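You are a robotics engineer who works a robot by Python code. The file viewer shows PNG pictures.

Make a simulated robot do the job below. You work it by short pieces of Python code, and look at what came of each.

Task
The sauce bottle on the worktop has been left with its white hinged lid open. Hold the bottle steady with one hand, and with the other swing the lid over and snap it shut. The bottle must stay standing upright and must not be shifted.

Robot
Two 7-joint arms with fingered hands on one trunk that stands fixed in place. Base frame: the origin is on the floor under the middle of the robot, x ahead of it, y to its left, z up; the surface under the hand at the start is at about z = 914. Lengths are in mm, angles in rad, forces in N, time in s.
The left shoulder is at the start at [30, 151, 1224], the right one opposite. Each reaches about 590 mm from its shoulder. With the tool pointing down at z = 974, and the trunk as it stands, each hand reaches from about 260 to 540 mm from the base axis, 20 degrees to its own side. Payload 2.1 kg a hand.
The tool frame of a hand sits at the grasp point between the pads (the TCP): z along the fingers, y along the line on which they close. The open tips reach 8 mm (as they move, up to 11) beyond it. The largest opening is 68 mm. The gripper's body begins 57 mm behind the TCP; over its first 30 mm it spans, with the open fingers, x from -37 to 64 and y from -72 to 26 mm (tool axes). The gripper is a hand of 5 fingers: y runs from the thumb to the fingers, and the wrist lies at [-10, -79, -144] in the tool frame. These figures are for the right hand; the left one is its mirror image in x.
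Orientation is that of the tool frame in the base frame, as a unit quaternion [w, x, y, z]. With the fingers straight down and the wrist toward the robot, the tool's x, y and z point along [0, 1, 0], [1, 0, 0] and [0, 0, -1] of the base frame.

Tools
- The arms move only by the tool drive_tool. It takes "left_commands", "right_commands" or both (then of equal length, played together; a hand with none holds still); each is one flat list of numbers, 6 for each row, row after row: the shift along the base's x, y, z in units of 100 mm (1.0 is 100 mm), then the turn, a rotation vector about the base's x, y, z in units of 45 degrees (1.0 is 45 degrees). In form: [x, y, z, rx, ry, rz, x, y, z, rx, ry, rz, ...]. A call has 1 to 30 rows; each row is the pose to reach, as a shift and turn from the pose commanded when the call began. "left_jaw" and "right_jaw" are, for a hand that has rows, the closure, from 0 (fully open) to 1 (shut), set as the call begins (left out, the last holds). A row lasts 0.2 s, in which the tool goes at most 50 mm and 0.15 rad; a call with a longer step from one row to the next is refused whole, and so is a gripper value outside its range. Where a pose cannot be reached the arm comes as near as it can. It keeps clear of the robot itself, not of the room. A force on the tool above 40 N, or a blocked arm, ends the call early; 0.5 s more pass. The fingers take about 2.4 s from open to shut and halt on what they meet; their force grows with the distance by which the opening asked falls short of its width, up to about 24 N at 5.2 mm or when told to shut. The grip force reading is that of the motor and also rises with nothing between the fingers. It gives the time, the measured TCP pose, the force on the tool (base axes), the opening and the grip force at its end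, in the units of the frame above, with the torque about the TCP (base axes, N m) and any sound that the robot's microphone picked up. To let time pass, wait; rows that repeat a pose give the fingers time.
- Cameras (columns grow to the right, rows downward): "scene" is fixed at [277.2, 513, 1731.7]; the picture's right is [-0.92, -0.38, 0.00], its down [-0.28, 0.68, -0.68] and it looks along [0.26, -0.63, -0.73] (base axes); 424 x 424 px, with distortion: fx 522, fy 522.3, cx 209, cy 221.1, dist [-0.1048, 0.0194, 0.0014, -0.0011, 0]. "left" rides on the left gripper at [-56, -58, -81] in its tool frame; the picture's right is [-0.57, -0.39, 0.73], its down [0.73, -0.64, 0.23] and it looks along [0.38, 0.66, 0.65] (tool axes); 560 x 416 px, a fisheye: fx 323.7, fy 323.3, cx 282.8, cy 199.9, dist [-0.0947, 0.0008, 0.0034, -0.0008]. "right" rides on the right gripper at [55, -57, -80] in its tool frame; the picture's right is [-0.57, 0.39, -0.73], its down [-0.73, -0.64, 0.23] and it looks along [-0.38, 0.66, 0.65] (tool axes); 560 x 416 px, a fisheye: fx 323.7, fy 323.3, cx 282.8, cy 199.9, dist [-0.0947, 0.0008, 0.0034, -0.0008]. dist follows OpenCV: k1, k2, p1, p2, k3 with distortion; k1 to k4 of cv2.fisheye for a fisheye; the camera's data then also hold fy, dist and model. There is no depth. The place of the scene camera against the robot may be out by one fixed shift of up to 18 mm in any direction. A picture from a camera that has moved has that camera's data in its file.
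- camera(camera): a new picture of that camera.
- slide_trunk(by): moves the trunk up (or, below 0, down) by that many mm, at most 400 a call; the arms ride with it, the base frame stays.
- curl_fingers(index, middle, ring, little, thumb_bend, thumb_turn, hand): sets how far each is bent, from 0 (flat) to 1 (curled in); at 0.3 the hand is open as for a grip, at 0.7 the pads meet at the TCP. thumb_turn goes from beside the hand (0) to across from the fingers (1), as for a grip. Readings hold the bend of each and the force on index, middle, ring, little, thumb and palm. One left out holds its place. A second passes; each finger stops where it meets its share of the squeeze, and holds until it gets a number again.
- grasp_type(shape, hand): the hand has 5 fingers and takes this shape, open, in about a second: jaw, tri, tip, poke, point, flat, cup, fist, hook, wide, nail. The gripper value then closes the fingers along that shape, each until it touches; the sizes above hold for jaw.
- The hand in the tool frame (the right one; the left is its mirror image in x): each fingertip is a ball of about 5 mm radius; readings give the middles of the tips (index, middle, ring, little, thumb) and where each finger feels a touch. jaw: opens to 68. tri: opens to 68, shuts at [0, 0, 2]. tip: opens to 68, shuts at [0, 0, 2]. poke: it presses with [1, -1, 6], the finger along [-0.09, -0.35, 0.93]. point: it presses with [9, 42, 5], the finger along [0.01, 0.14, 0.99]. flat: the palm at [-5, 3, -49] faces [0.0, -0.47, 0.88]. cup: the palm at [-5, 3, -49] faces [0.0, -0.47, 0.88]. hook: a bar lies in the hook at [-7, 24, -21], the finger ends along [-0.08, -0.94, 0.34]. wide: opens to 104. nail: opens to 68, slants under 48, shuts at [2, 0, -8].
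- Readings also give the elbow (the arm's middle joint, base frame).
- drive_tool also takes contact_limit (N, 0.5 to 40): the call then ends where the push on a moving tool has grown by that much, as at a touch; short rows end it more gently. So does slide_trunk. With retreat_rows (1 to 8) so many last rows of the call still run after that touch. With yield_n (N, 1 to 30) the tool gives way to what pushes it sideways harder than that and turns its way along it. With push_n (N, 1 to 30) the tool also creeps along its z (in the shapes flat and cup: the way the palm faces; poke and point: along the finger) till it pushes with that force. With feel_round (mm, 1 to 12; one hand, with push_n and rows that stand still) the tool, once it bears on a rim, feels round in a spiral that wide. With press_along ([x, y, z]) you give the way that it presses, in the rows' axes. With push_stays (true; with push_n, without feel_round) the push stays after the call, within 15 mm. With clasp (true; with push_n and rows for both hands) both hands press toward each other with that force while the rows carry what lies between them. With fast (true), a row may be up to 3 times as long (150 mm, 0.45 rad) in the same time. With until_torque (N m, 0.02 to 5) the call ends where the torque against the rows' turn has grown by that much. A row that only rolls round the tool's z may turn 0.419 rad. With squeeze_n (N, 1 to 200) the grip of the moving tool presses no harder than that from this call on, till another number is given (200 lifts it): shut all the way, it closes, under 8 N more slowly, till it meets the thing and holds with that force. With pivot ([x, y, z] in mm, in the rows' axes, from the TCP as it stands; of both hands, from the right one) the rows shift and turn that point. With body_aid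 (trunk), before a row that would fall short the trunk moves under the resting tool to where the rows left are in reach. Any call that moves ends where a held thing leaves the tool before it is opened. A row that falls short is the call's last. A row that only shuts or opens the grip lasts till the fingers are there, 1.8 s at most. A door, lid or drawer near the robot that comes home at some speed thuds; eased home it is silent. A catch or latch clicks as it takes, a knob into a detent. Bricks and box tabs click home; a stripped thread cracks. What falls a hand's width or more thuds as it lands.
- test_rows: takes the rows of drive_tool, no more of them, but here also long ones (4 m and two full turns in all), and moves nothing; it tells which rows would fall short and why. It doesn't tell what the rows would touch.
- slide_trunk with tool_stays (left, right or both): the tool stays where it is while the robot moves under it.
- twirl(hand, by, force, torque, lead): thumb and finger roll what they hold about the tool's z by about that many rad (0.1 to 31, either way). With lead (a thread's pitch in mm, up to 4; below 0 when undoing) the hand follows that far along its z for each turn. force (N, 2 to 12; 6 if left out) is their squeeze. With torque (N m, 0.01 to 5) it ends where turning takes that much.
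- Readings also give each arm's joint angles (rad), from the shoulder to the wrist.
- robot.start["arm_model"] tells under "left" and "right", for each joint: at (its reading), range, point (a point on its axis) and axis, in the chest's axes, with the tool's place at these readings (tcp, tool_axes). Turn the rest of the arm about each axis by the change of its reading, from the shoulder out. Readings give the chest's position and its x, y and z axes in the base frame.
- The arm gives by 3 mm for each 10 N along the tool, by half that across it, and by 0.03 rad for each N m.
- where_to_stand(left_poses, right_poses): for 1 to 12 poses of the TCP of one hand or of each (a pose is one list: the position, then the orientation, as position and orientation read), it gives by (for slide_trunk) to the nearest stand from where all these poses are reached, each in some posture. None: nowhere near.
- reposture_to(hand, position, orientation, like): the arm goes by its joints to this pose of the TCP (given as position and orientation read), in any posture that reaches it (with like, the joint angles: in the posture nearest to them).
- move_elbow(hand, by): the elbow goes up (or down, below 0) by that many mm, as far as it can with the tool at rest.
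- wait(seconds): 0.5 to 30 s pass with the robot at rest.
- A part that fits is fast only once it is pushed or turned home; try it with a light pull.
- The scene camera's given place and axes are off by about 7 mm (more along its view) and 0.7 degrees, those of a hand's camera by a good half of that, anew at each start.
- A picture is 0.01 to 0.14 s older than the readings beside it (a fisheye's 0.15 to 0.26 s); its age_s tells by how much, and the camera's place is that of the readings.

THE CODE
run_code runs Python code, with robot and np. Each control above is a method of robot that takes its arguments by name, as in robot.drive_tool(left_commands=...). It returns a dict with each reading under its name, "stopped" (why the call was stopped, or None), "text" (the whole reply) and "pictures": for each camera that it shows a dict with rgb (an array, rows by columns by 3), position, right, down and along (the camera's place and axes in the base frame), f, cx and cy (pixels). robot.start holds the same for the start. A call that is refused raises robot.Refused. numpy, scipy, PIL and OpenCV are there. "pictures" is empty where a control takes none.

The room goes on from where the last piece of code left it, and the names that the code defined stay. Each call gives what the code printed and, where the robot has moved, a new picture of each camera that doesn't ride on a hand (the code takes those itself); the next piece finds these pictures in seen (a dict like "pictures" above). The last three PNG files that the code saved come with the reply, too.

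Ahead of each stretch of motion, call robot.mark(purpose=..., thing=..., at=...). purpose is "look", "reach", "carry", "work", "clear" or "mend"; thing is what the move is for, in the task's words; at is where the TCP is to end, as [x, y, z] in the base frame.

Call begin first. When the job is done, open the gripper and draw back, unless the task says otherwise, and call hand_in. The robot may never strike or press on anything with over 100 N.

Request:
begin()

```text
The code runs in /workdir/runs/start0.
time_s: 0.0
left_position: [304.7, 283.6, 1329.7]
left_orientation: [0.0, 0.707, 0.707, 0.0]
left_ft_force: [-0.1, 0.1, 0.1]
left_torque: [0.0, 0.04, -0.03]
left_width: 67.5
left_gripper_force: 0.1
left_shape: jaw
left_bend: [0.3, 0.3, 0.3, 0.3, 0.3, 0.97]
left_finger forces: [0.0, 0.1, 0.0, 0.0, 0.0, 0.1]
left_fingertips: [[-4.2, 38.3, 2.2], [6.7, 39.4, 2.7], [19.1, 38.6, -0.1], [28.2, 36.2, -12.7], [-0.7, -39.1, 1.0]]
left_joint angles: [2.157, 1.07, -1.023, 1.473, 1.468, -2.019, 0.365]
left_elbow: [126.8, 332.4, 1296.9]
right_position: [415.5, -34.9, 1353.5]
right_orientation: [0.0, 0.707, 0.707, -0.001]
right_ft_force: [-0.2, 0.7, 0.3]
right_torque: [0.03, -0.01, -0.01]
right_width: 67.7
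right_gripper_force: 0.1
right_shape: jaw
right_bend: [0.3, 0.3, 0.3, 0.3, 0.3, 0.97]
right_finger forces: [0.1, 0.0, 0.1, 0.0, 0.1, 0.0]
right_fingertips: [[3.3, 38.0, 1.9], [-6.8, 39.5, 2.7], [-17.3, 39.0, 0.4], [-28.2, 37.0, -12.0], [-0.6, -38.8, 0.3]]
right_joint angles: [2.178, -0.099, -0.723, 0.475, 0.745, -1.845, 0.415]
right_elbow: [201.5, -115.0, 1354.8]
trunk travel left (down, up): [-463.0, 440.0]
chest position: [14.2, 1.8, 1222.7]
chest axes: [[0.9989, -0.0005, -0.0463], [0.0004, 1.0, -0.0018], [0.0463, 0.0018, 0.9989]]
at 0 s; pictures: scene
```

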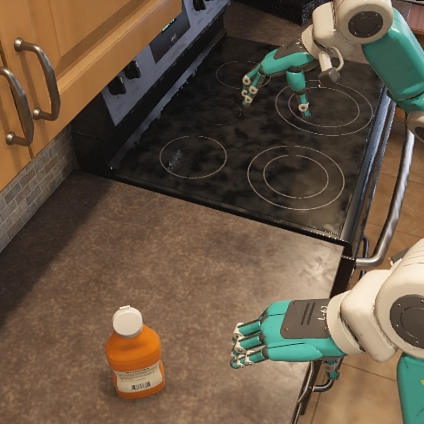

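```python
import cv2, json
from PIL import Image
print({k:v for k,v in robot.start.items() if k not in('pictures','text')})
P={}
for c in ['scene','left','right']:
    r=robot.camera(camera=c)
    p=r['pictures'][c]; P[c]=p
    print(c,{k:v for k,v in p.items() if k!='rgb'})
Image.fromarray(P['scene']['rgb']).crop((70,280,210,420)).resize((980,980),Image.BICUBIC).save('s.png')
Image.fromarray(P['left']['rgb']).resize((1120,832),Image.BICUBIC).save('l.png')
Image.fromarray(P['right']['rgb']).resize((1120,832),Image.BICUBIC).save('r.png')
```

```text
{'stopped': None, 'time_s': 0.0, 'left_position': [304.7, 283.6, 1329.7], 'left_orientation': [0.0, 0.707, 0.707, 0.0], 'left_ft_force': [-0.1, 0.1, 0.1], 'left_torque': [0.0, 0.04, -0.03], 'left_width': 67.5, 'left_gripper_force': 0.1, 'left_shape': 'jaw', 'left_bend': [0.3, 0.3, 0.3, 0.3, 0.3, 0.97], 'left_finger forces': [0.0, 0.1, 0.0, 0.0, 0.0, 0.1], 'left_fingertips': [[-4.2, 38.3, 2.2], [6.7, 39.4, 2.7], [19.1, 38.6, -0.1], [28.2, 36.2, -12.7], [-0.7, -39.1, 1.0]], 'left_joint angles': [2.157, 1.07, -1.023, 1.473, 1.468, -2.019, 0.365], 'left_elbow': [126.8, 332.4, 1296.9], 'right_position': [415.5, -34.9, 1353.5], 'right_orientation': [0.0, 0.707, 0.707, -0.001], 'right_ft_force': [-0.2, 0.7, 0.3], 'right_torque': [0.03, -0.01, -0.01], 'right_width': 67.7, 'right_gripper_force': 0.1, 'right_shape': 'jaw', 'right_bend': [0.3, 0.3, 0.3, 0.3, 0.3, 0.97], 'right_finger forces': [0.1, 0.0, 0.1, 0.0, 0.1, 0.0], 'right_fingertips': [[3.3, 38.0, 1.9], [-6.8, 39.5, 2.7], [-17.3, 39.0, 0.4], [-28.2, 37.0, -12.0], [-0.6, -38.8, 0.3]], 'right_joint angles': [2.178, -0.099, -0.723, 0.475, 0.745, -1.845, 0.415], 'right_elbow': [201.5, -115.0, 1354.8], 'trunk travel left (down, up)': [-463.0, 440.0], 'chest position': [14.2, 1.8, 1222.7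], 'chest axes': [[0.9989, -0.0005, -0.0463], [0.0004, 1.0, -0.0018], [0.0463, 0.0018, 0.9989]], 'arm_model': {'left': {'at': [2.15775, 1.07024, -1.02294, 1.47306, 1.46712, -2.01935, 0.36425], 'range': [[-1.15192, 2.96706], [-0.40143, 2.56563], [-2.56563, 2.56563], [0.03491, 2.51327], [-2.86234, 2.86234], [-2.00713, 2.00713], [-3.00197, 3.00197]], 'point': [[15.1, 89.5, 0.3], [15.1, 148.6, 0.4], [41.2, 206.1, 18.0], [110.5, 329.7, 80.7], [143.6, 332.0, 141.6], [194.1, 287.6, 261.0], [229.4, 287.7, 218.7]], 'axis': [[0.0001, -1.0, -0.0018], [-0.5572, -0.0015, 0.8304], [-0.3985, -0.8768, -0.269], [0.8551, -0.2491, -0.4547], [-0.369, 0.3236, -0.8713], [-0.2737, -0.9337, -0.2309], [-0.6403, -0.0022, 0.7681]], 'slides': [False, False, False, False, False, False, False], 'tcp': [280.3, 278.1, 121.2], 'tool_axes': [[0.0001, 1.0, 0.003], [0.9988, -0.0003, 0.0491], [0.0491, 0.003, -0.9988]]}, 'right': {'at': [2.17887, -0.09879, -0.72257, 0.47421, 0.74613, -1.84551, 0.41486], 'range': [[-1.15192, 2.96706], [-0.40143, 2.56563], [-2.56563, 2.56563], [0.03491, 2.51327], [-2.86234, 2.86234], [-2.00713, 2.00713], [-3.00197, 3.00197]], 'point': [[15.1, -93.9, -0.1], [15.1, -153.1, -0.2], [68.5, -146.7, 37.3], [180.7, -115.1, 139.4], [233.5, -103.8, 182.8], [302.5, -50.8, 288.7], [337.7, -50.7, 246.5]], 'axis': [[0.0001, -1.0, -0.0018], [0.5746, 0.0015, -0.8184], [0.8145, 0.0976, 0.572], [-0.3195, -0.7475, 0.5824], [0.5034, 0.3869, 0.7726], [0.3104, -0.9155, 0.2562], [0.6396, 0.0017, -0.7687]], 'slides': [False, False, False, False, False, False, False], 'tcp': [388.6, -40.6, 148.9], 'tool_axes': [[-0.0005, 1.0, 0.0018], [0.9988, 0.0005, 0.0482], [0.0482, 0.0018, -0.9988]]}}}
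scene {'position': array([ 277.2,  513. , 1731.7]), 'right': array([-0.9235, -0.3837,  0.    ]), 'down': array([-0.2811,  0.6765, -0.6807]), 'along': array([ 0.2612, -0.6286, -0.7326]), 'f': 522.0, 'cx': 209.0, 'cy': 221.1, 'fy': 522.3, 'dist': array([-0.1048,  0.0194,  0.0014, -0.0011,  0.    ]), 'model': 'radial', 'age_s': 0.057}
left {'position': array([ 247.2,  227.4, 1411.6]), 'right': array([-0.3884, -0.5679, -0.7257]), 'down': array([-0.6401,  0.7328, -0.2307]), 'along': array([ 0.6628,  0.375 , -0.6482]), 'f': 323.7, 'cx': 282.8, 'cy': 199.9, 'fy': 323.3, 'dist': array([-0.0947,  0.0008,  0.0034, -0.0008]), 'model': 'fisheye', 'age_s': 0.237}
right {'position': array([ 359.4,   17.8, 1432.5]), 'right': array([ 0.3889, -0.5653,  0.7274]), 'down': array([-0.6405, -0.7335, -0.2276]), 'along': array([ 0.6622, -0.3774, -0.6474]), 'f': 323.7, 'cx': 282.8, 'cy': 199.9, 'fy': 323.3, 'dist': array([-0.0947,  0.0008,  0.0034, -0.0008]), 'model': 'fisheye', 'age_s': 0.184}
at 0 s; pictures: s.png, l.png, r.png
```

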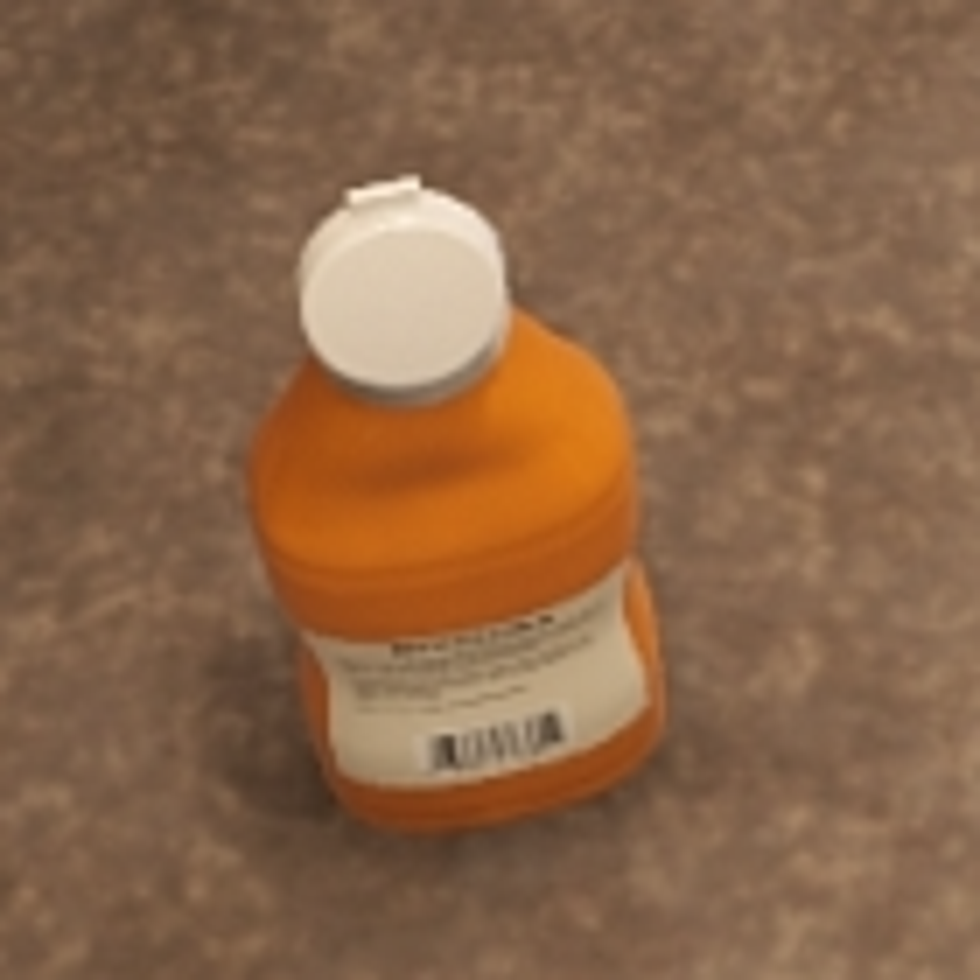

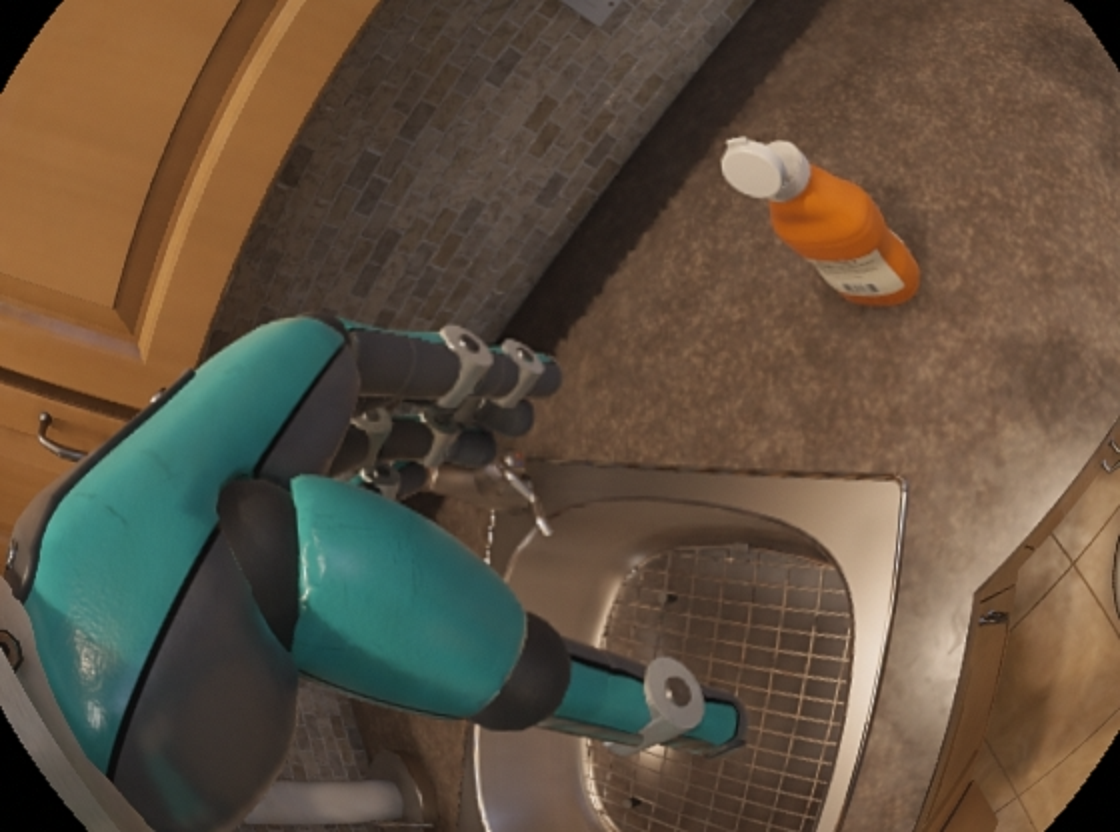

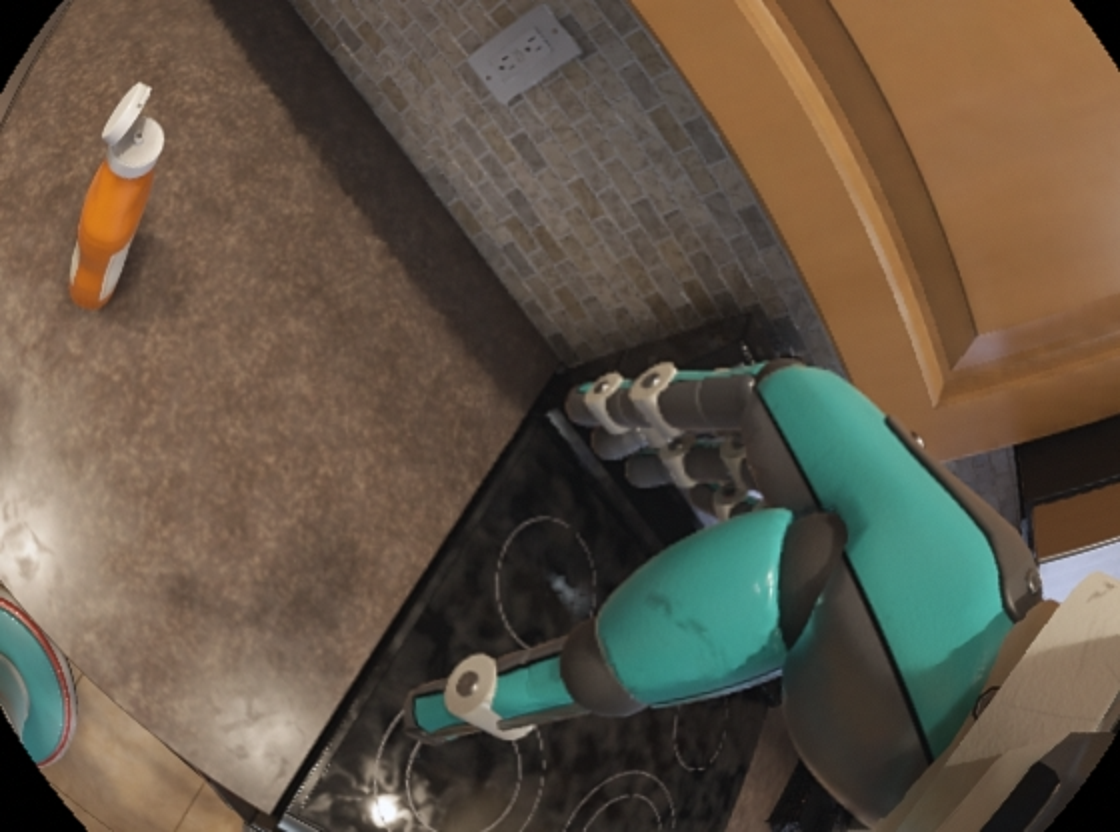

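```python
def crop(p,box,name,s=10):
    im=Image.fromarray(p['rgb']).crop(box); im=im.resize((im.width*s,im.height*s),Image.BICUBIC); im.save(name)
def K(p): return np.array([[p['f'],0,p['cx']],[0,p['fy'],p['cy']],[0,0,1.]])
def Rc(p): return np.array([p['right'],p['down'],p['along']]).T
def ray(p,u,v):
    pt=np.array([[[u,v]]],float)
    if p['model']=='fisheye': n=cv2.fisheye.undistortPoints(pt,K(p),np.array(p['dist'],float))[0,0]
    else: n=cv2.undistortPoints(pt,K(p),np.array(p['dist'],float))[0,0]
    d=Rc(p)@np.array([n[0],n[1],1]); return np.array(p['position'],float),d/np.linalg.norm(d)
def proj(p,X):
    X=np.atleast_2d(np.array(X,float)); c=(X-p['position'])@Rc(p)
    if p['model']=='fisheye':
        r=np.hypot(c[:,0],c[:,1]); th=np.arctan2(r,c[:,2]); k=p['dist']
        td=th*(1+k[0]*th**2+k[1]*th**4+k[2]*th**6+k[3]*th**8)
        return np.c_[p['f']*td*c[:,0]/r+p['cx'],p['fy']*td*c[:,1]/r+p['cy']]
    return cv2.projectPoints(c.reshape(-1,1,3),np.zeros(3),np.zeros(3),K(p),np.array(p['dist'],float))[0][:,0]
def tri(rs):
    A=np.zeros((3,3));b=np.zeros(3)
    for o,d in rs:
        M=np.eye(3)-np.outer(d,d);A+=M;b+=M@o
    X=np.linalg.solve(A,b); return X,[round(float(np.linalg.norm(np.cross(X-o,d))),1) for o,d in rs]
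def onz(r,z): o,d=r; return o+d*(z-o[2])/d[2]
def avg(c,n=8):
    L=[robot.camera(camera=c)['pictures'][c] for i in range(n)]
    p=dict(L[-1]); p['rgb']=np.mean([l['rgb'].astype(float) for l in L],0).round().astype(np.uint8); return p
for c in P: P[c]=avg(c,4)
crop(P['left'],(350,55,470,165),'l.png',9)
crop(P['right'],(10,35,110,160),'r.png',9)
```

```text
at 0 s; pictures: l.png, r.png
```

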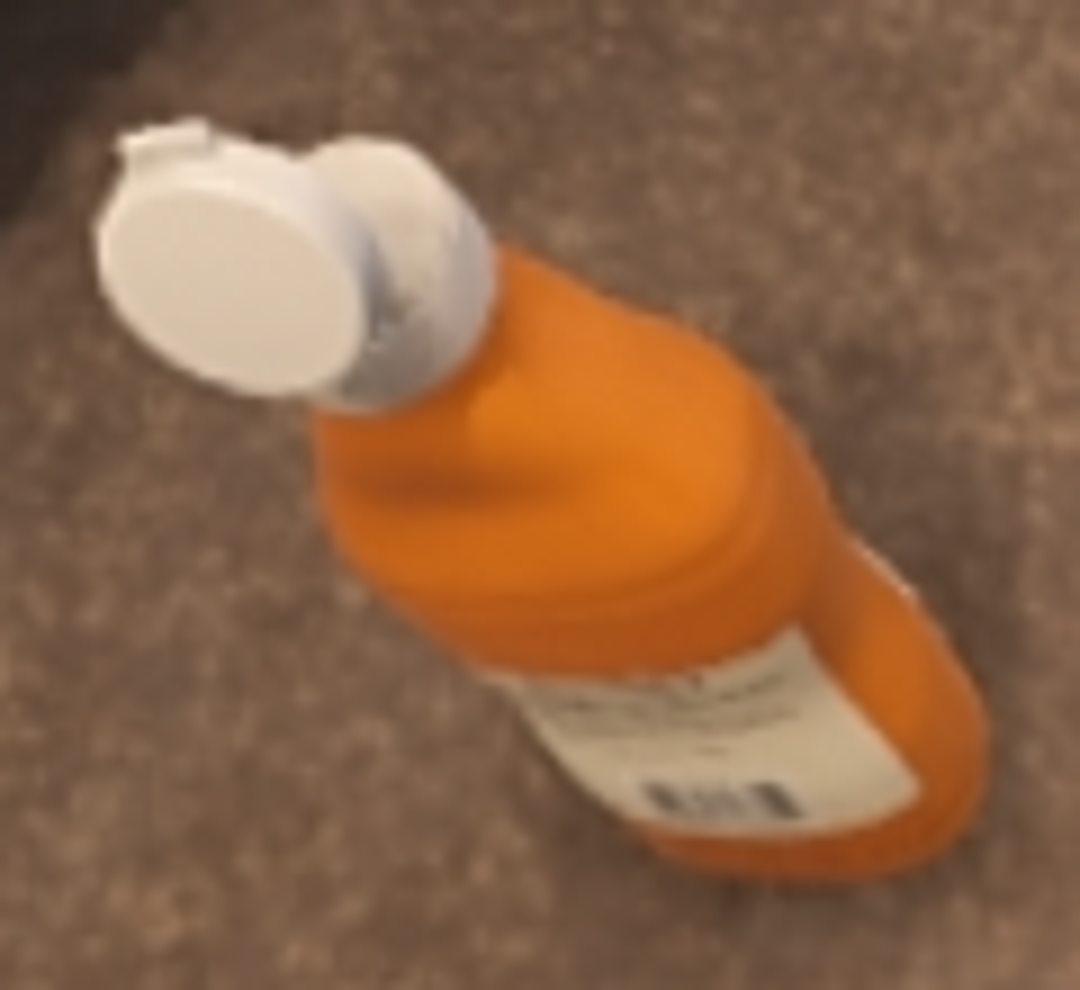

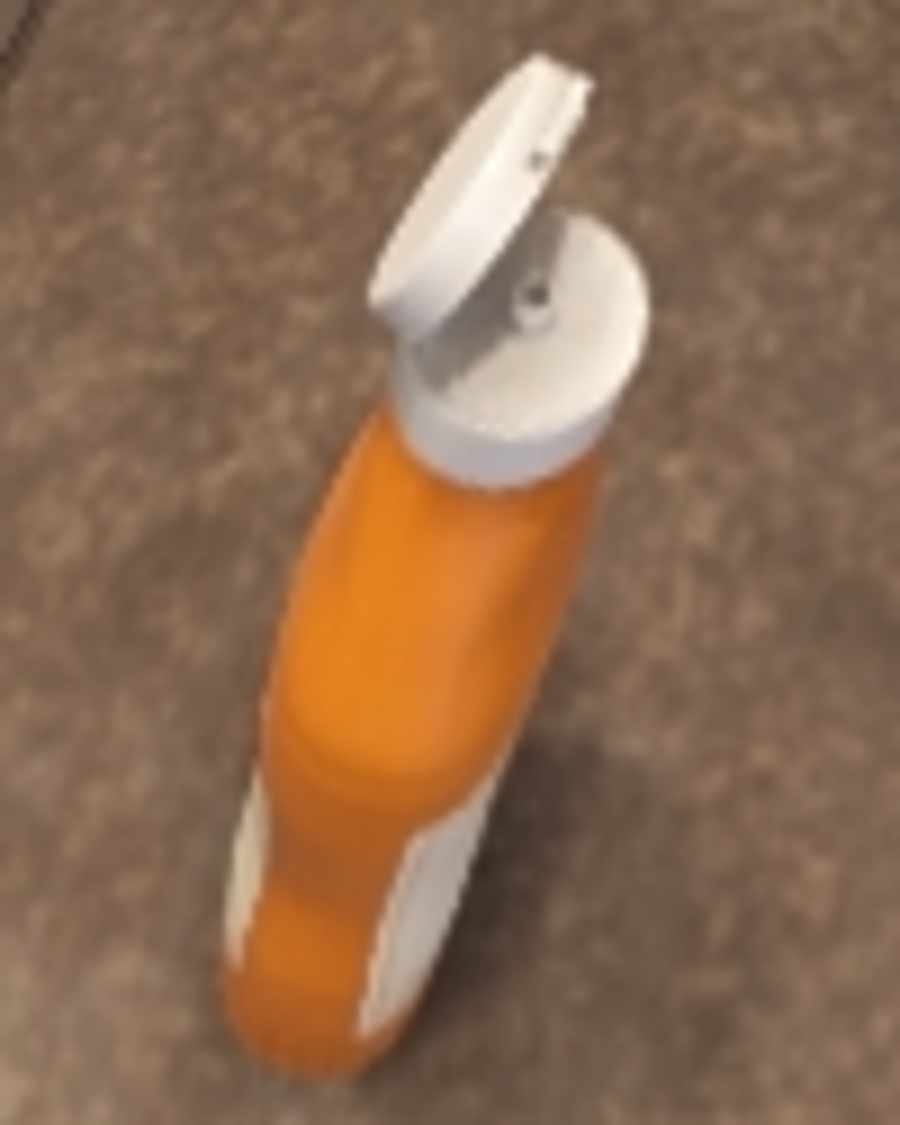

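```python
S=lambda X,Y: ray(P['scene'],70+X/7-.5,280+Y/7-.5)
L=lambda X,Y: ray(P['left'],350+X/9-.5,55+Y/9-.5)
Rr=lambda X,Y: ray(P['right'],10+X/9-.5,35+Y/9-.5)
np.set_printoptions(precision=2,suppress=True)
print('lid top c',tri([S(400,306),L(230,288),Rr(455,180)]), tri([L(230,288),Rr(455,180)]))
print('tab',tri([S(385,186),L(163,128),Rr(568,115)]),tri([L(163,128),Rr(568,115)]))
print('barcode',tri([S(497,742),L(722,806)]))
print('barcode l',tri([S(432,755),L(650,798)]))
print('barcode r',tri([S(565,728),L(795,803)]))
print('label br',tri([S(648,705),L(920,790),Rr(238,965)]))
print('label tr',tri([S(625,565),L(797,628),Rr(262,775)]))
print('label bl',tri([S(335,770),L(620,815)]))
print('label tl',tri([S(300,628),L(480,672)]))
for a in [(390,830),(480,825),(560,805),(630,775),(660,740)]: print('S',onz(S(*a),914))
for a in [(680,865),(800,880),(900,868),(960,830),(985,770)]: print('L',onz(L(*a),914))
for a in [(250,1050),(325,1082),(390,1055),(420,1000)]: print('R',onz(Rr(*a),914))
```

```text
lid top c (array([ 535.48,  197.54, 1114.94]), [8.0, 6.6, 2.4]) (array([ 536.46,  194.72, 1119.69]), [2.5, 2.5])
tab (array([ 542.3 ,  185.42, 1137.16]), [8.3, 6.6, 2.7]) (array([ 543.56,  182.67, 1141.52]), [2.5, 2.5])
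barcode (array([528.33, 204.9 , 938.16]), [6.4, 6.4])
barcode l (array([540.78, 213.62, 939.48]), [7.1, 7.1])
barcode r (array([515.7 , 195.25, 938.11]), [6.9, 6.9])
label br (array([507.72, 174.75, 918.59]), [8.2, 6.0, 2.8])
label tr (array([506.45, 176.15, 993.63]), [8.5, 6.3, 3.9])
label bl (array([568.24, 216.96, 906.63]), [3.4, 3.4])
label tl (array([567.21, 215.12, 976.85]), [3.1, 3.1])
S [543.62 230.3  914.  ]
S [524.71 220.88 914.  ]
S [509.63 209.05 914.  ]
S [497.74 195.82 914.  ]
S [495.05 185.03 914.  ]
L [548.16 214.61 914.  ]
L [524.3  200.39 914.  ]
L [508.28 184.93 914.  ]
L [502.86 170.92 914.  ]
L [506.44 158.04 914.  ]
R [504.52 160.76 914.  ]
R [514.18 144.57 914.  ]
R [528.83 139.41 914.  ]
R [540.69 143.97 914.  ]
at 0 s; pictures: none, as the robot has not moved
```

```python
from scipy.optimize import least_squares
from scipy.spatial.transform import Rotation as Ro
pS=lambda L_:np.array(L_)/7-.5+[70,280]
pL=lambda L_:np.array(L_)/9-.5+[350,55]
pR=lambda L_:np.array(L_)/9-.5+[10,35]
obs=[('right','ct',pR([(560,212),(600,222),(635,260),(649,310),(638,365),(600,410),(550,435),(500,441),(450,425),(420,390)])),
('right','cb',pR([(410,445),(450,478),(500,488),(550,476),(595,440)])),
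('left','ct',pL([(320,148),(360,136),(410,146),(440,185),(447,240),(430,280)])),
('left','cb',pL([(497,265),(485,325),(440,385),(380,412),(330,410)])),
('left','lt',pL([(98,240),(120,195),(165,178),(230,185),(300,220),(350,280),(362,330),(340,378),(280,396),(200,378),(130,320)])),
('right','lt',pR([(370,298),(385,255),(430,175),(480,105),(535,55),(450,230),(400,290)])),
('right','lb',pR([(418,340),(470,290),(520,225),(555,170)])),
('left','lb',pL([(240,138),(300,160),(350,205),(385,270)])),
('scene','lt',pS([(302,295),(330,250),(400,226),(460,235),(500,290),(480,350),(400,388),(330,360)])),
('scene','lb',pS([(305,245),(335,208),(450,195),(490,225)]))]
def model(q,n=240):
    cx,cy,zt,r,h,t,phi,al,ho=q[:9]
    d=np.array([np.cos(phi),np.sin(phi),0]); a=np.array([-d[1],d[0],0]); z=np.array([0,0,1.])
    c=np.array([cx,cy,zt]); H=c-d*(r+ho)
    e=d*np.cos(al)+z*np.sin(al); nn=-d*np.sin(al)+z*np.cos(al)
    th=np.linspace(0,2*np.pi,n)[:,None]
    ct=c+r*(np.cos(th)*d+np.sin(th)*a)
    lb=H+e*(r+ho)+r*(np.cos(th)*e+np.sin(th)*a)
    return dict(ct=ct,cb=ct-z*h,lb=lb,lt=lb+nn*t)
def adj(p,w):
    p=dict(p); R_=Ro.from_rotvec(w[3:6]).as_matrix()
    p['position']=p['position']+w[:3]
    for k in('right','down','along'): p[k]=R_@p[k]
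    return p
def dcurve(pts,C):
    A=C[:-1];B=C[1:];AB=B-A
    t=np.clip(((pts[:,None]-A)*AB).sum(2)/((AB**2).sum(1)+1e-12),0,1)
    return np.linalg.norm(pts[:,None]-(A+t[...,None]*AB),axis=2).min(1)
cams=['left','right','scene']
def res(q):
    M=model(q); out=[]
    PP={c:adj(P[c],q[9+6*i:15+6*i]) for i,c in enumerate(cams)}
    for c,k,pts in obs: out+=list(dcurve(pts,proj(PP[c],M[k]))/0.5)
    for i,c in enumerate(cams):
        w=q[9+6*i:15+6*i]; out+=list(w[:3]/(9 if c=='scene' else 2.5))+list(w[3:]/(0.008 if c=='scene' else 0.005))
    out.append((q[8]-1)/1.5)
    return np.array(out)
q0=np.r_[545,180,1100,19,14,7,-0.93,1.2,1,np.zeros(18)]
f=least_squares(res,q0,x_scale=np.r_[[1]*6,.02,.02,1,([1]*3+[.003]*3)*3]); q=f.x
print(q[:9],np.degrees(q[6:8]),f.cost); print(q[9:].reshape(3,6)*[1,1,1,57,57,57])
print(np.sqrt(np.diag(np.linalg.inv(f.jac.T@f.jac)))[:9])
PP={c:adj(P[c],q[9+6*i:15+6*i]) for i,c in enumerate(cams)}
def overlay(p,curves,box,name,s=9):
    im=np.array(Image.fromarray(p['rgb']).crop(box).resize(((box[2]-box[0])*s,(box[3]-box[1])*s),Image.BICUBIC))
    for C in curves:
        uv=(proj(p,C)+.5-box[:2])*s
        cv2.polylines(im,[uv.round().astype(np.int32)],False,(0,80,255),1,cv2.LINE_AA)
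    Image.fromarray(im).save(name)
def ring(q,z,A,B,e=2.6):
    d=np.array([np.cos(q[6]),np.sin(q[6]),0]); a=np.array([-d[1],d[0],0]); th=np.linspace(0,2*np.pi,100)[:,None]
    sp=lambda x:np.sign(x)*abs(x)**(2/e)
    return np.array([q[0],q[1],z])+A*sp(np.cos(th))*a+B*sp(np.sin(th))*d
cur=list(model(q).values())+[ring(q,z,44,22) for z in(914,1040)]
overlay(PP['left'],cur,(350,55,470,165),'l.png');overlay(PP['right'],cur,(10,35,110,160),'r.png');overlay(PP['scene'],cur,(70,280,210,420),'s.png',7)
```

```text
[ 545.07  177.05 1099.39   19.98   14.87    9.71   -0.98    1.16    0.55] [-56.11  66.24] 29.39257749375098
[[-0.07 -0.82 -3.19 -0.19  0.03 -0.01]
 [-0.11  1.21  2.27  0.06  0.01 -0.02]
 [ 2.4  -5.03 11.87 -0.05 -0.06  0.03]]
[4.27 2.35 5.52 0.31 0.65 0.39 0.02 0.01 0.67]
at 0 s; pictures: l.png, r.png, s.png
```

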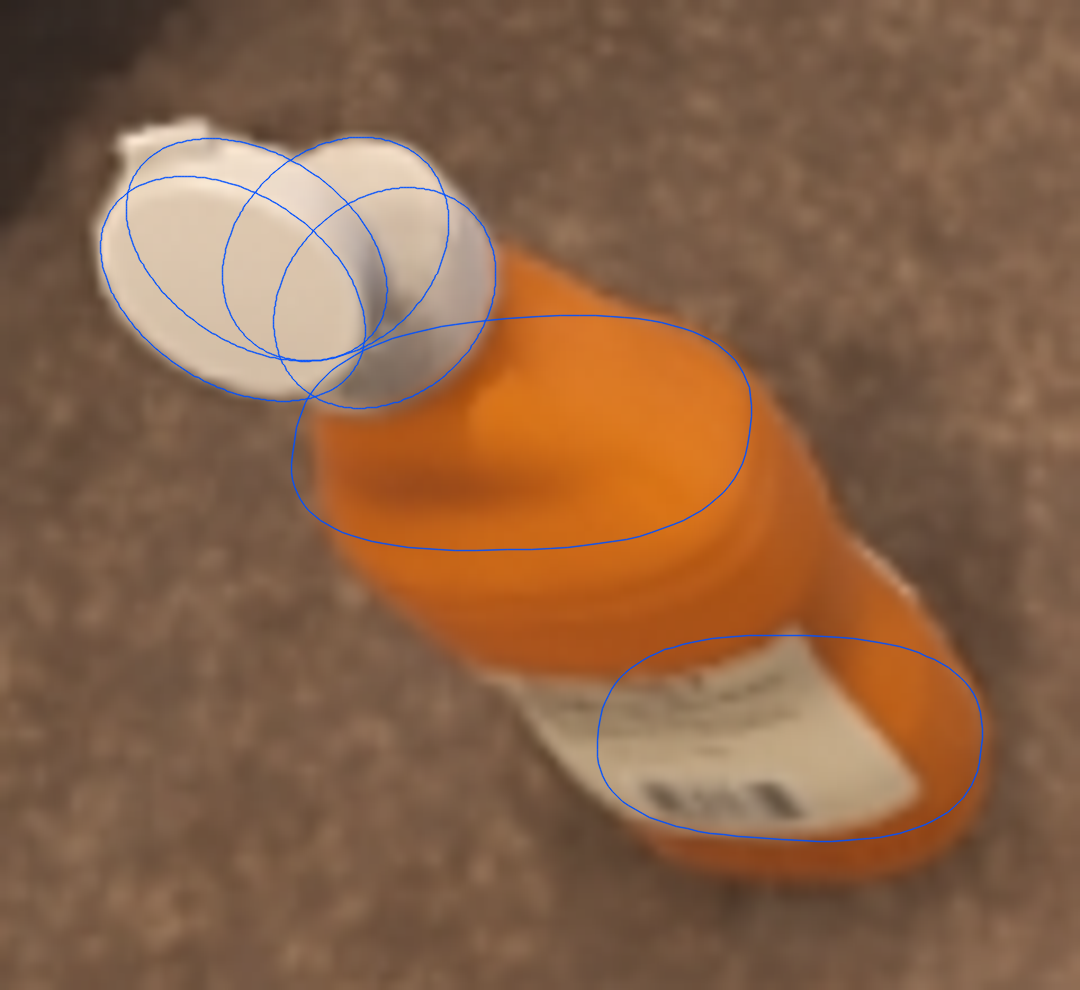

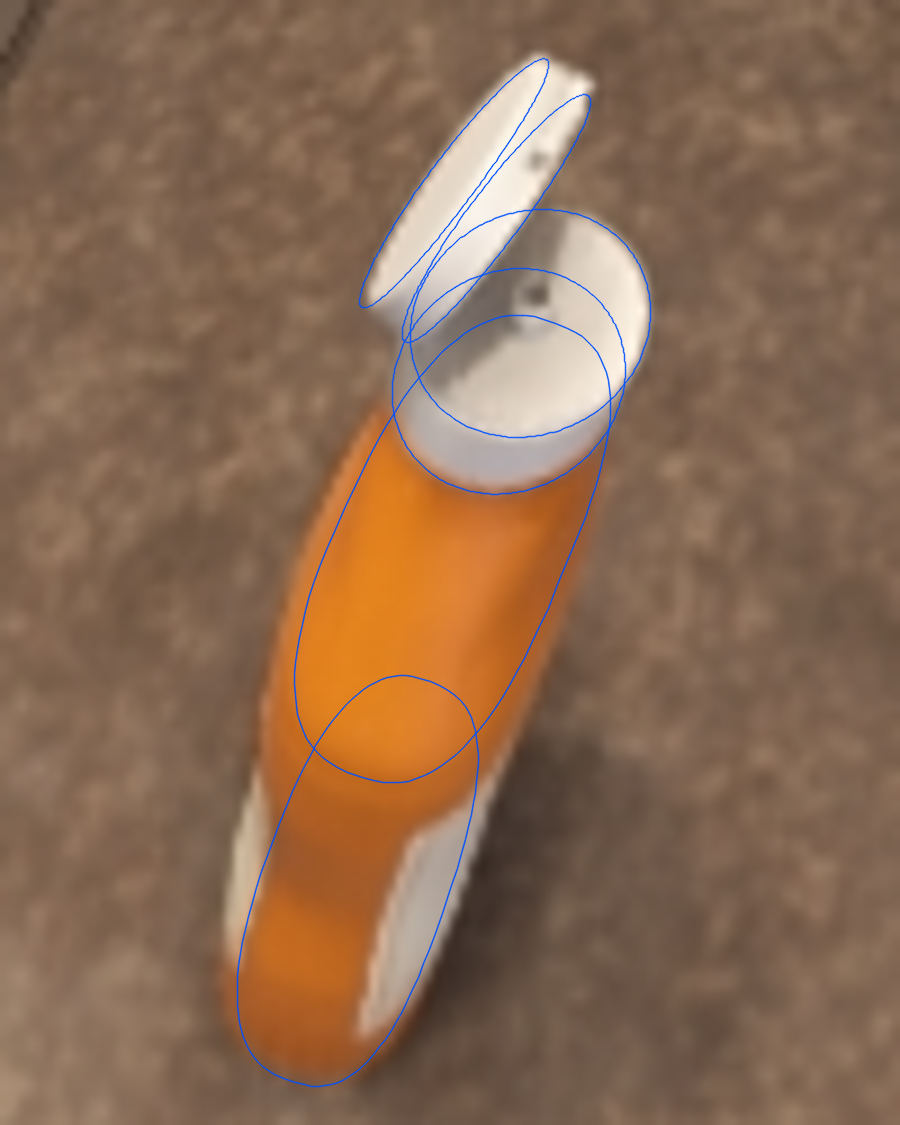

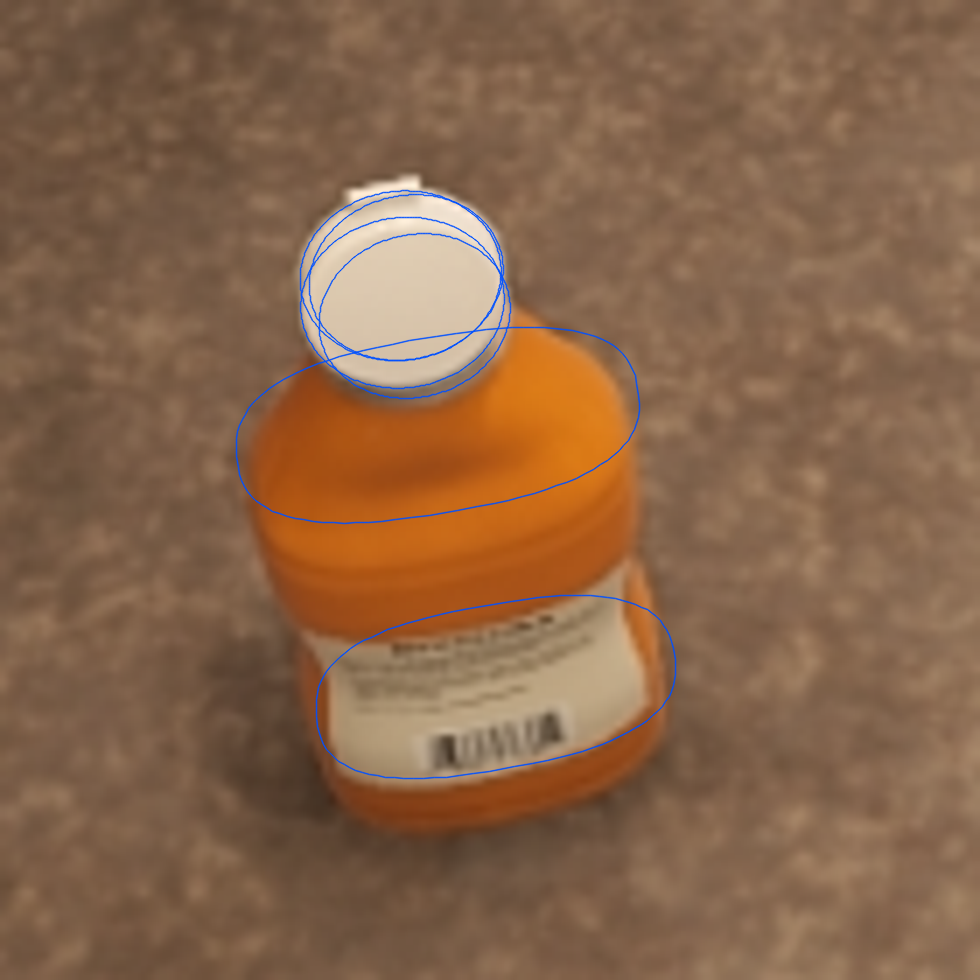

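```python
def quat(R): x=Ro.from_matrix(R).as_quat(); return [float(x[3]),float(x[0]),float(x[1]),float(x[2])]
def Rq(w): return Ro.from_quat([w[1],w[2],w[3],w[0]]).as_matrix()
def frame(y,z):
    z=np.array(z,float);z/=np.linalg.norm(z);y=np.array(y,float);y=y-z*(y@z);y/=np.linalg.norm(y);return np.c_[np.cross(y,z),y,z]
def pose(p,R): return [float(v) for v in p]+quat(R)
C=q[:3].copy(); d=np.array([np.cos(q[6]),np.sin(q[6]),0]); a=np.array([-d[1],d[0],0]); Z=np.array([0,0,1.])
def wts(**k):
    try:
        r=robot.where_to_stand(**k); return r['text']
    except robot.Refused as e: return 'REF '+str(e)
import time
t0=time.time()
for zz in (980,1020):
  for tilt in (0,25,45):
    t=np.radians(tilt); R=frame(d,a*np.cos(t)-Z*np.sin(t)); p=np.r_[C[:2],zz]-a*10
    print('R hold',zz,tilt,wts(right_poses=[pose(p,R)]))
for zz in (980,):
  for tilt in (0,25):
    t=np.radians(tilt); R=frame(a,d*np.cos(t)-Z*np.sin(t)); p=np.r_[C[:2],zz]
    print('L wide',zz,tilt,wts(left_poses=[pose(p,R)]))
    R=frame(-d,a*np.cos(t)-Z*np.sin(t)); print('L narrow',zz,tilt,wts(left_poses=[pose(p,R)]))
print(time.time()-t0)
```

```text
R hold 980 0 by: None
R hold 980 25 by: None
R hold 980 45 by: None
R hold 1020 0 by: None
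R hold 1020 25 by: None
R hold 1020 45 by: None
L wide 980 0 by: -300.0
L narrow 980 0 by: None
L wide 980 25 by: -200.0
L narrow 980 25 by: None
1.1693131923675537
at 0 s; pictures: scene
```

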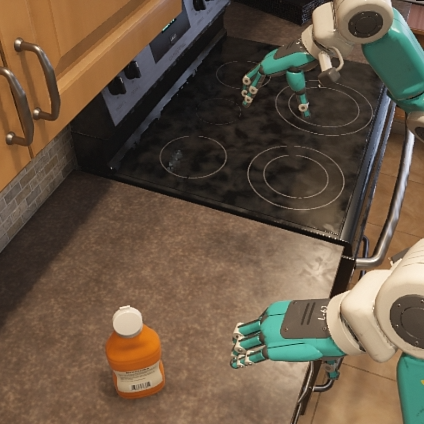

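```python
AM=robot.start['arm_model']
def fk(hand,j,chestp=None,chestR=None,all_=False):
    m=AM[hand]; R=np.eye(3); t=np.zeros(3); pts=[]
    for i in range(7):
        p=np.array(m['point'][i]); ax=np.array(m['axis'][i]); ax=ax/np.linalg.norm(ax)
        pts.append(R@p+t)
        Ri=Ro.from_rotvec(ax*(j[i]-m['at'][i])).as_matrix()
        t=R@(p-Ri@p)+t; R=R@Ri
    tcp=R@np.array(m['tcp'])+t; T=R@np.array(m['tool_axes']).T
    if chestp is not None:
        tcp=chestp+chestR@tcp; T=chestR@T; pts=[chestp+chestR@p for p in pts]
    return (tcp,T,np.array(pts)) if all_ else (tcp,T)
cp0=np.array(robot.start['chest position']); cR0=np.array(robot.start['chest axes']).T
for h in('left','right'):
    print(fk(h,robot.start[h+'_joint angles'],cp0,cR0,True))
    for e in (0.035,0.2,0.4,0.6):
        j=list(AM[h]['at']); j[3]=e; _,_,pts=fk(h,j,cp0,cR0,True); print(e,np.linalg.norm(pts[5]-pts[1]))
# reach of right hand, stretched toward the bottle
sh=np.array([30,-151,0]); u=np.r_[C[:2],0]-sh; print(np.linalg.norm(u)); u/=np.linalg.norm(u)
ang=np.arctan2(79,144)
R=frame(Z,u*np.cos(ang)-Z*np.sin(ang))
for zz in (950,1000,1050,1110,1150,1224,1400):
    print(zz,[(D,wts(right_poses=[pose(sh+u*D+Z*zz,R)])[4:]) for D in (560,570,580,590,600,610,620,640)])
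```

```text
(array([ 300.03,  279.77, 1330.1 ]), array([[ 0.,  1.,  0.],
       [ 1., -0.,  0.],
       [ 0.,  0., -1.]]), array([[  29.33,   91.29, 1222.14],
       [  29.36,  150.39, 1222.13],
       [  56.29,  207.9 , 1238.39],
       [ 128.54,  331.56, 1297.55],
       [ 164.47,  333.94, 1356.82],
       [ 220.52,  289.71, 1473.78],
       [ 253.79,  289.67, 1429.86]]))
0.035 420.79312076574877
0.2 422.9367252797401
0.4 421.6839496358402
0.6 416.2244325067793
(array([ 409.47,  -38.7 , 1353.32]), array([[ 0.,  1.,  0.],
       [ 1., -0., -0.],
       [-0.,  0., -1.]]), array([[  29.24,  -92.11, 1222.07],
       [  29.21, -151.31, 1222.08],
       [  84.32, -144.85, 1257.  ],
       [ 201.22, -113.09, 1353.63],
       [ 255.98, -101.68, 1394.49],
       [ 329.83,  -48.42, 1496.93],
       [ 363.07,  -48.48, 1453.17]]))
0.035 420.77994433334703
0.2 422.92597906211546
0.4 421.67658183332867
0.6 416.2208213573945
610.6713791658226
950 [(560, '-300.0'), (570, '-300.0'), (580, '-300.0'), (590, '-300.0'), (600, 'None'), (610, 'None'), (620, 'None'), (640, 'None')]
1000 [(560, '-300.0'), (570, '-300.0'), (580, '-300.0'), (590, 'None'), (600, 'None'), (610, 'None'), (620, 'None'), (640, 'None')]
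1050 [(560, '-200.0'), (570, '-200.0'), (580, '-200.0'), (590, 'None'), (600, 'None'), (610, 'None'), (620, 'None'), (640, 'None')]
1110 [(560, '-100.0'), (570, '-100.0'), (580, 'None'), (590, 'None'), (600, 'None'), (610, 'None'), (620, 'None'), (640, 'None')]
1150 [(560, '-100.0'), (570, '-100.0'), (580, 'None'), (590, 'None'), (600, 'None'), (610, 'None'), (620, 'None'), (640, 'None')]
1224 [(560, '0.0'), (570, 'None'), (580, 'None'), (590, 'None'), (600, 'None'), (610, 'None'), (620, 'None'), (640, 'None')]
1400 [(560, 'None'), (570, 'None'), (580, 'None'), (590, 'None'), (600, 'None'), (610, 'None'), (620, 'None'), (640, 'None')]
at 0 s; pictures: scene
```

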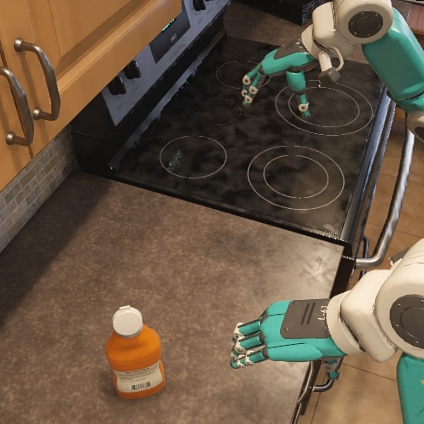

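```python
st=robot.start
cur={h:(np.array(st[h+'_position'],float),Rq(st[h+'_orientation'])) for h in('left','right')}
def row(h,p,R):
    p0,R0=cur[h]; return list((np.array(p)-p0)/100)+list(Ro.from_matrix(R@R0.T).as_rotvec()/(np.pi/4))
def tr(h,poses):
    try: return robot.test_rows(**{h+'_commands':[float(v) for p,R in poses for v in row(h,p,R)]})
    except robot.Refused as e: return {'text':'REF '+str(e)}
R=frame(Z,u*np.cos(ang)-Z*np.sin(ang))
for zz in (1180,1224,1300):
  for D in (560,580,600):
    r=tr('right',[(sh+u*D+Z*zz,R)]); print(zz,D,r['text'])
print(r.keys())
for pt in [(343,250),(297,423),(78,170),(0,255)]: print(onz(ray(PP['scene'],*pt),914))
```

```text
1180 560 every row is in reach
right fingertips at the last pose, as now bent (base frame): [[513.0, 161.0, 1211.0], [520.0, 153.0, 1212.0], [524.0, 142.0, 1213.0], [520.0, 127.0, 1217.0], [484.0, 137.0, 1144.0]]
1180 580 every row is in reach
right fingertips at the last pose, as now bent (base frame): [[530.0, 172.0, 1211.0], [537.0, 163.0, 1212.0], [541.0, 153.0, 1213.0], [537.0, 138.0, 1217.0], [500.0, 148.0, 1144.0]]
1180 600 right hand would fall short: row 1 (row 1: the arm is stretched; short by 18.0 mm and 0.07 rad; no clear posture reaches the last pose from here; with body_aid the robot looks for a place from which the rows are in reach)
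right fingertips at the last pose, as now bent (base frame): [[547.0, 183.0, 1211.0], [554.0, 174.0, 1212.0], [558.0, 163.0, 1213.0], [554.0, 149.0, 1217.0], [517.0, 159.0, 1144.0]]
1224 560 every row is in reach
right fingertips at the last pose, as now bent (base frame): [[513.0, 161.0, 1255.0], [520.0, 153.0, 1256.0], [524.0, 142.0, 1257.0], [520.0, 127.0, 1261.0], [484.0, 137.0, 1188.0]]
1224 580 every row is in reach
right fingertips at the last pose, as now bent (base frame): [[530.0, 172.0, 1255.0], [537.0, 163.0, 1256.0], [541.0, 153.0, 1257.0], [537.0, 138.0, 1261.0], [500.0, 148.0, 1188.0]]
1224 600 right hand would fall short: row 1 (row 1: joint 2 at its end (1 is at the shoulder); short by 12.0 mm and 0.052 rad; no clear posture reaches the last pose from here; with body_aid the robot looks for a place from which the rows are in reach)
right fingertips at the last pose, as now bent (base frame): [[547.0, 183.0, 1255.0], [554.0, 174.0, 1256.0], [558.0, 163.0, 1257.0], [554.0, 149.0, 1261.0], [517.0, 159.0, 1188.0]]
1300 560 every row is in reach
right fingertips at the last pose, as now bent (base frame): [[513.0, 161.0, 1331.0], [520.0, 153.0, 1332.0], [524.0, 142.0, 1333.0], [520.0, 127.0, 1337.0], [484.0, 137.0, 1264.0]]
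1300 580 every row is in reach
right fingertips at the last pose, as now bent (base frame): [[530.0, 172.0, 1331.0], [537.0, 163.0, 1332.0], [541.0, 153.0, 1333.0], [537.0, 138.0, 1337.0], [500.0, 148.0, 1264.0]]
1300 600 right hand would fall short: row 1 (row 1: joint 2 at its end (1 is at the shoulder); short by 22.0 mm and 0.105 rad; no clear posture reaches the last pose from here; with body_aid the robot looks for a place from which the rows are in reach)
right fingertips at the last pose, as now bent (base frame): [[547.0, 183.0, 1331.0], [554.0, 174.0, 1332.0], [558.0, 163.0, 1333.0], [554.0, 149.0, 1337.0], [517.0, 159.0, 1264.0]]
dict_keys(['stopped', 'text', 'right hand would fall short', 'right fingertips at the last pose, as now bent (base frame)', 'pictures'])
[ 287.95 -236.62  914.  ]
[273.93 151.74 914.  ]
[ 933.1  -239.65  914.  ]
[941.5   50.13 914.  ]
at 0 s; pictures: scene
```

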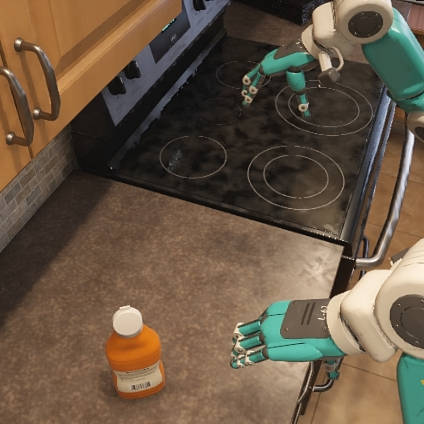

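```python
ux=np.array([1.,0,0])
Rf=frame(Z,ux*np.cos(ang)-Z*np.sin(ang))
t0=time.time()
for zz in range(700,1330,30):
    lo,hi=500,720; b=None
    while hi-lo>2:
        m=(lo+hi)/2; w=wts(right_poses=[pose(sh+ux*m+Z*zz,Rf)])[4:]
        if w.startswith('None'): hi=m
        else: lo=m;b=w
    print(zz,round(lo),b)
print(time.time()-t0)
```

```text
700 598 -400.0
730 607 -400.0
760 612 -400.0
790 615 -400.0
820 617 -400.0
850 615 -400.0
880 612 -400.0
910 607 -400.0
940 598 -300.0
970 596 -300.0
1000 591 -300.0
1030 584 -200.0
1060 582 -200.0
1090 577 -200.0
1120 572 -100.0
1150 572 -100.0
1180 569 -100.0
1210 564 0.0
1240 564 0.0
1270 562 0.0
1300 558 100.0
16.419569730758667
at 0 s; pictures: scene
```

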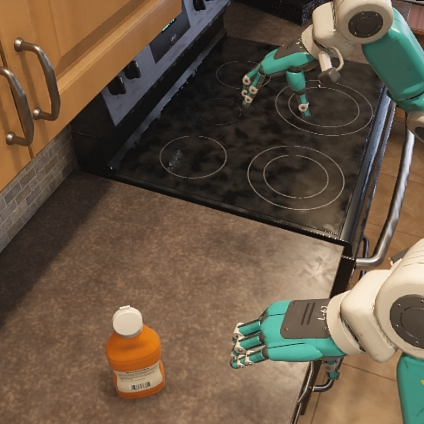

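```python
prof=[(908,38,24),(925,42,27),(975,36,25),(1012,42,27),(1028,42,27)]
cu=[ring(q,z,A,B,2.5) for z,A,B in prof]
overlay(PP['left'],cu,(350,55,470,165),'l.png');overlay(PP['right'],cu,(10,35,110,160),'r.png');overlay(PP['scene'],cu,(70,280,210,420),'s.png',7)
```

```text
at 0 s; pictures: l.png, r.png, s.png
```

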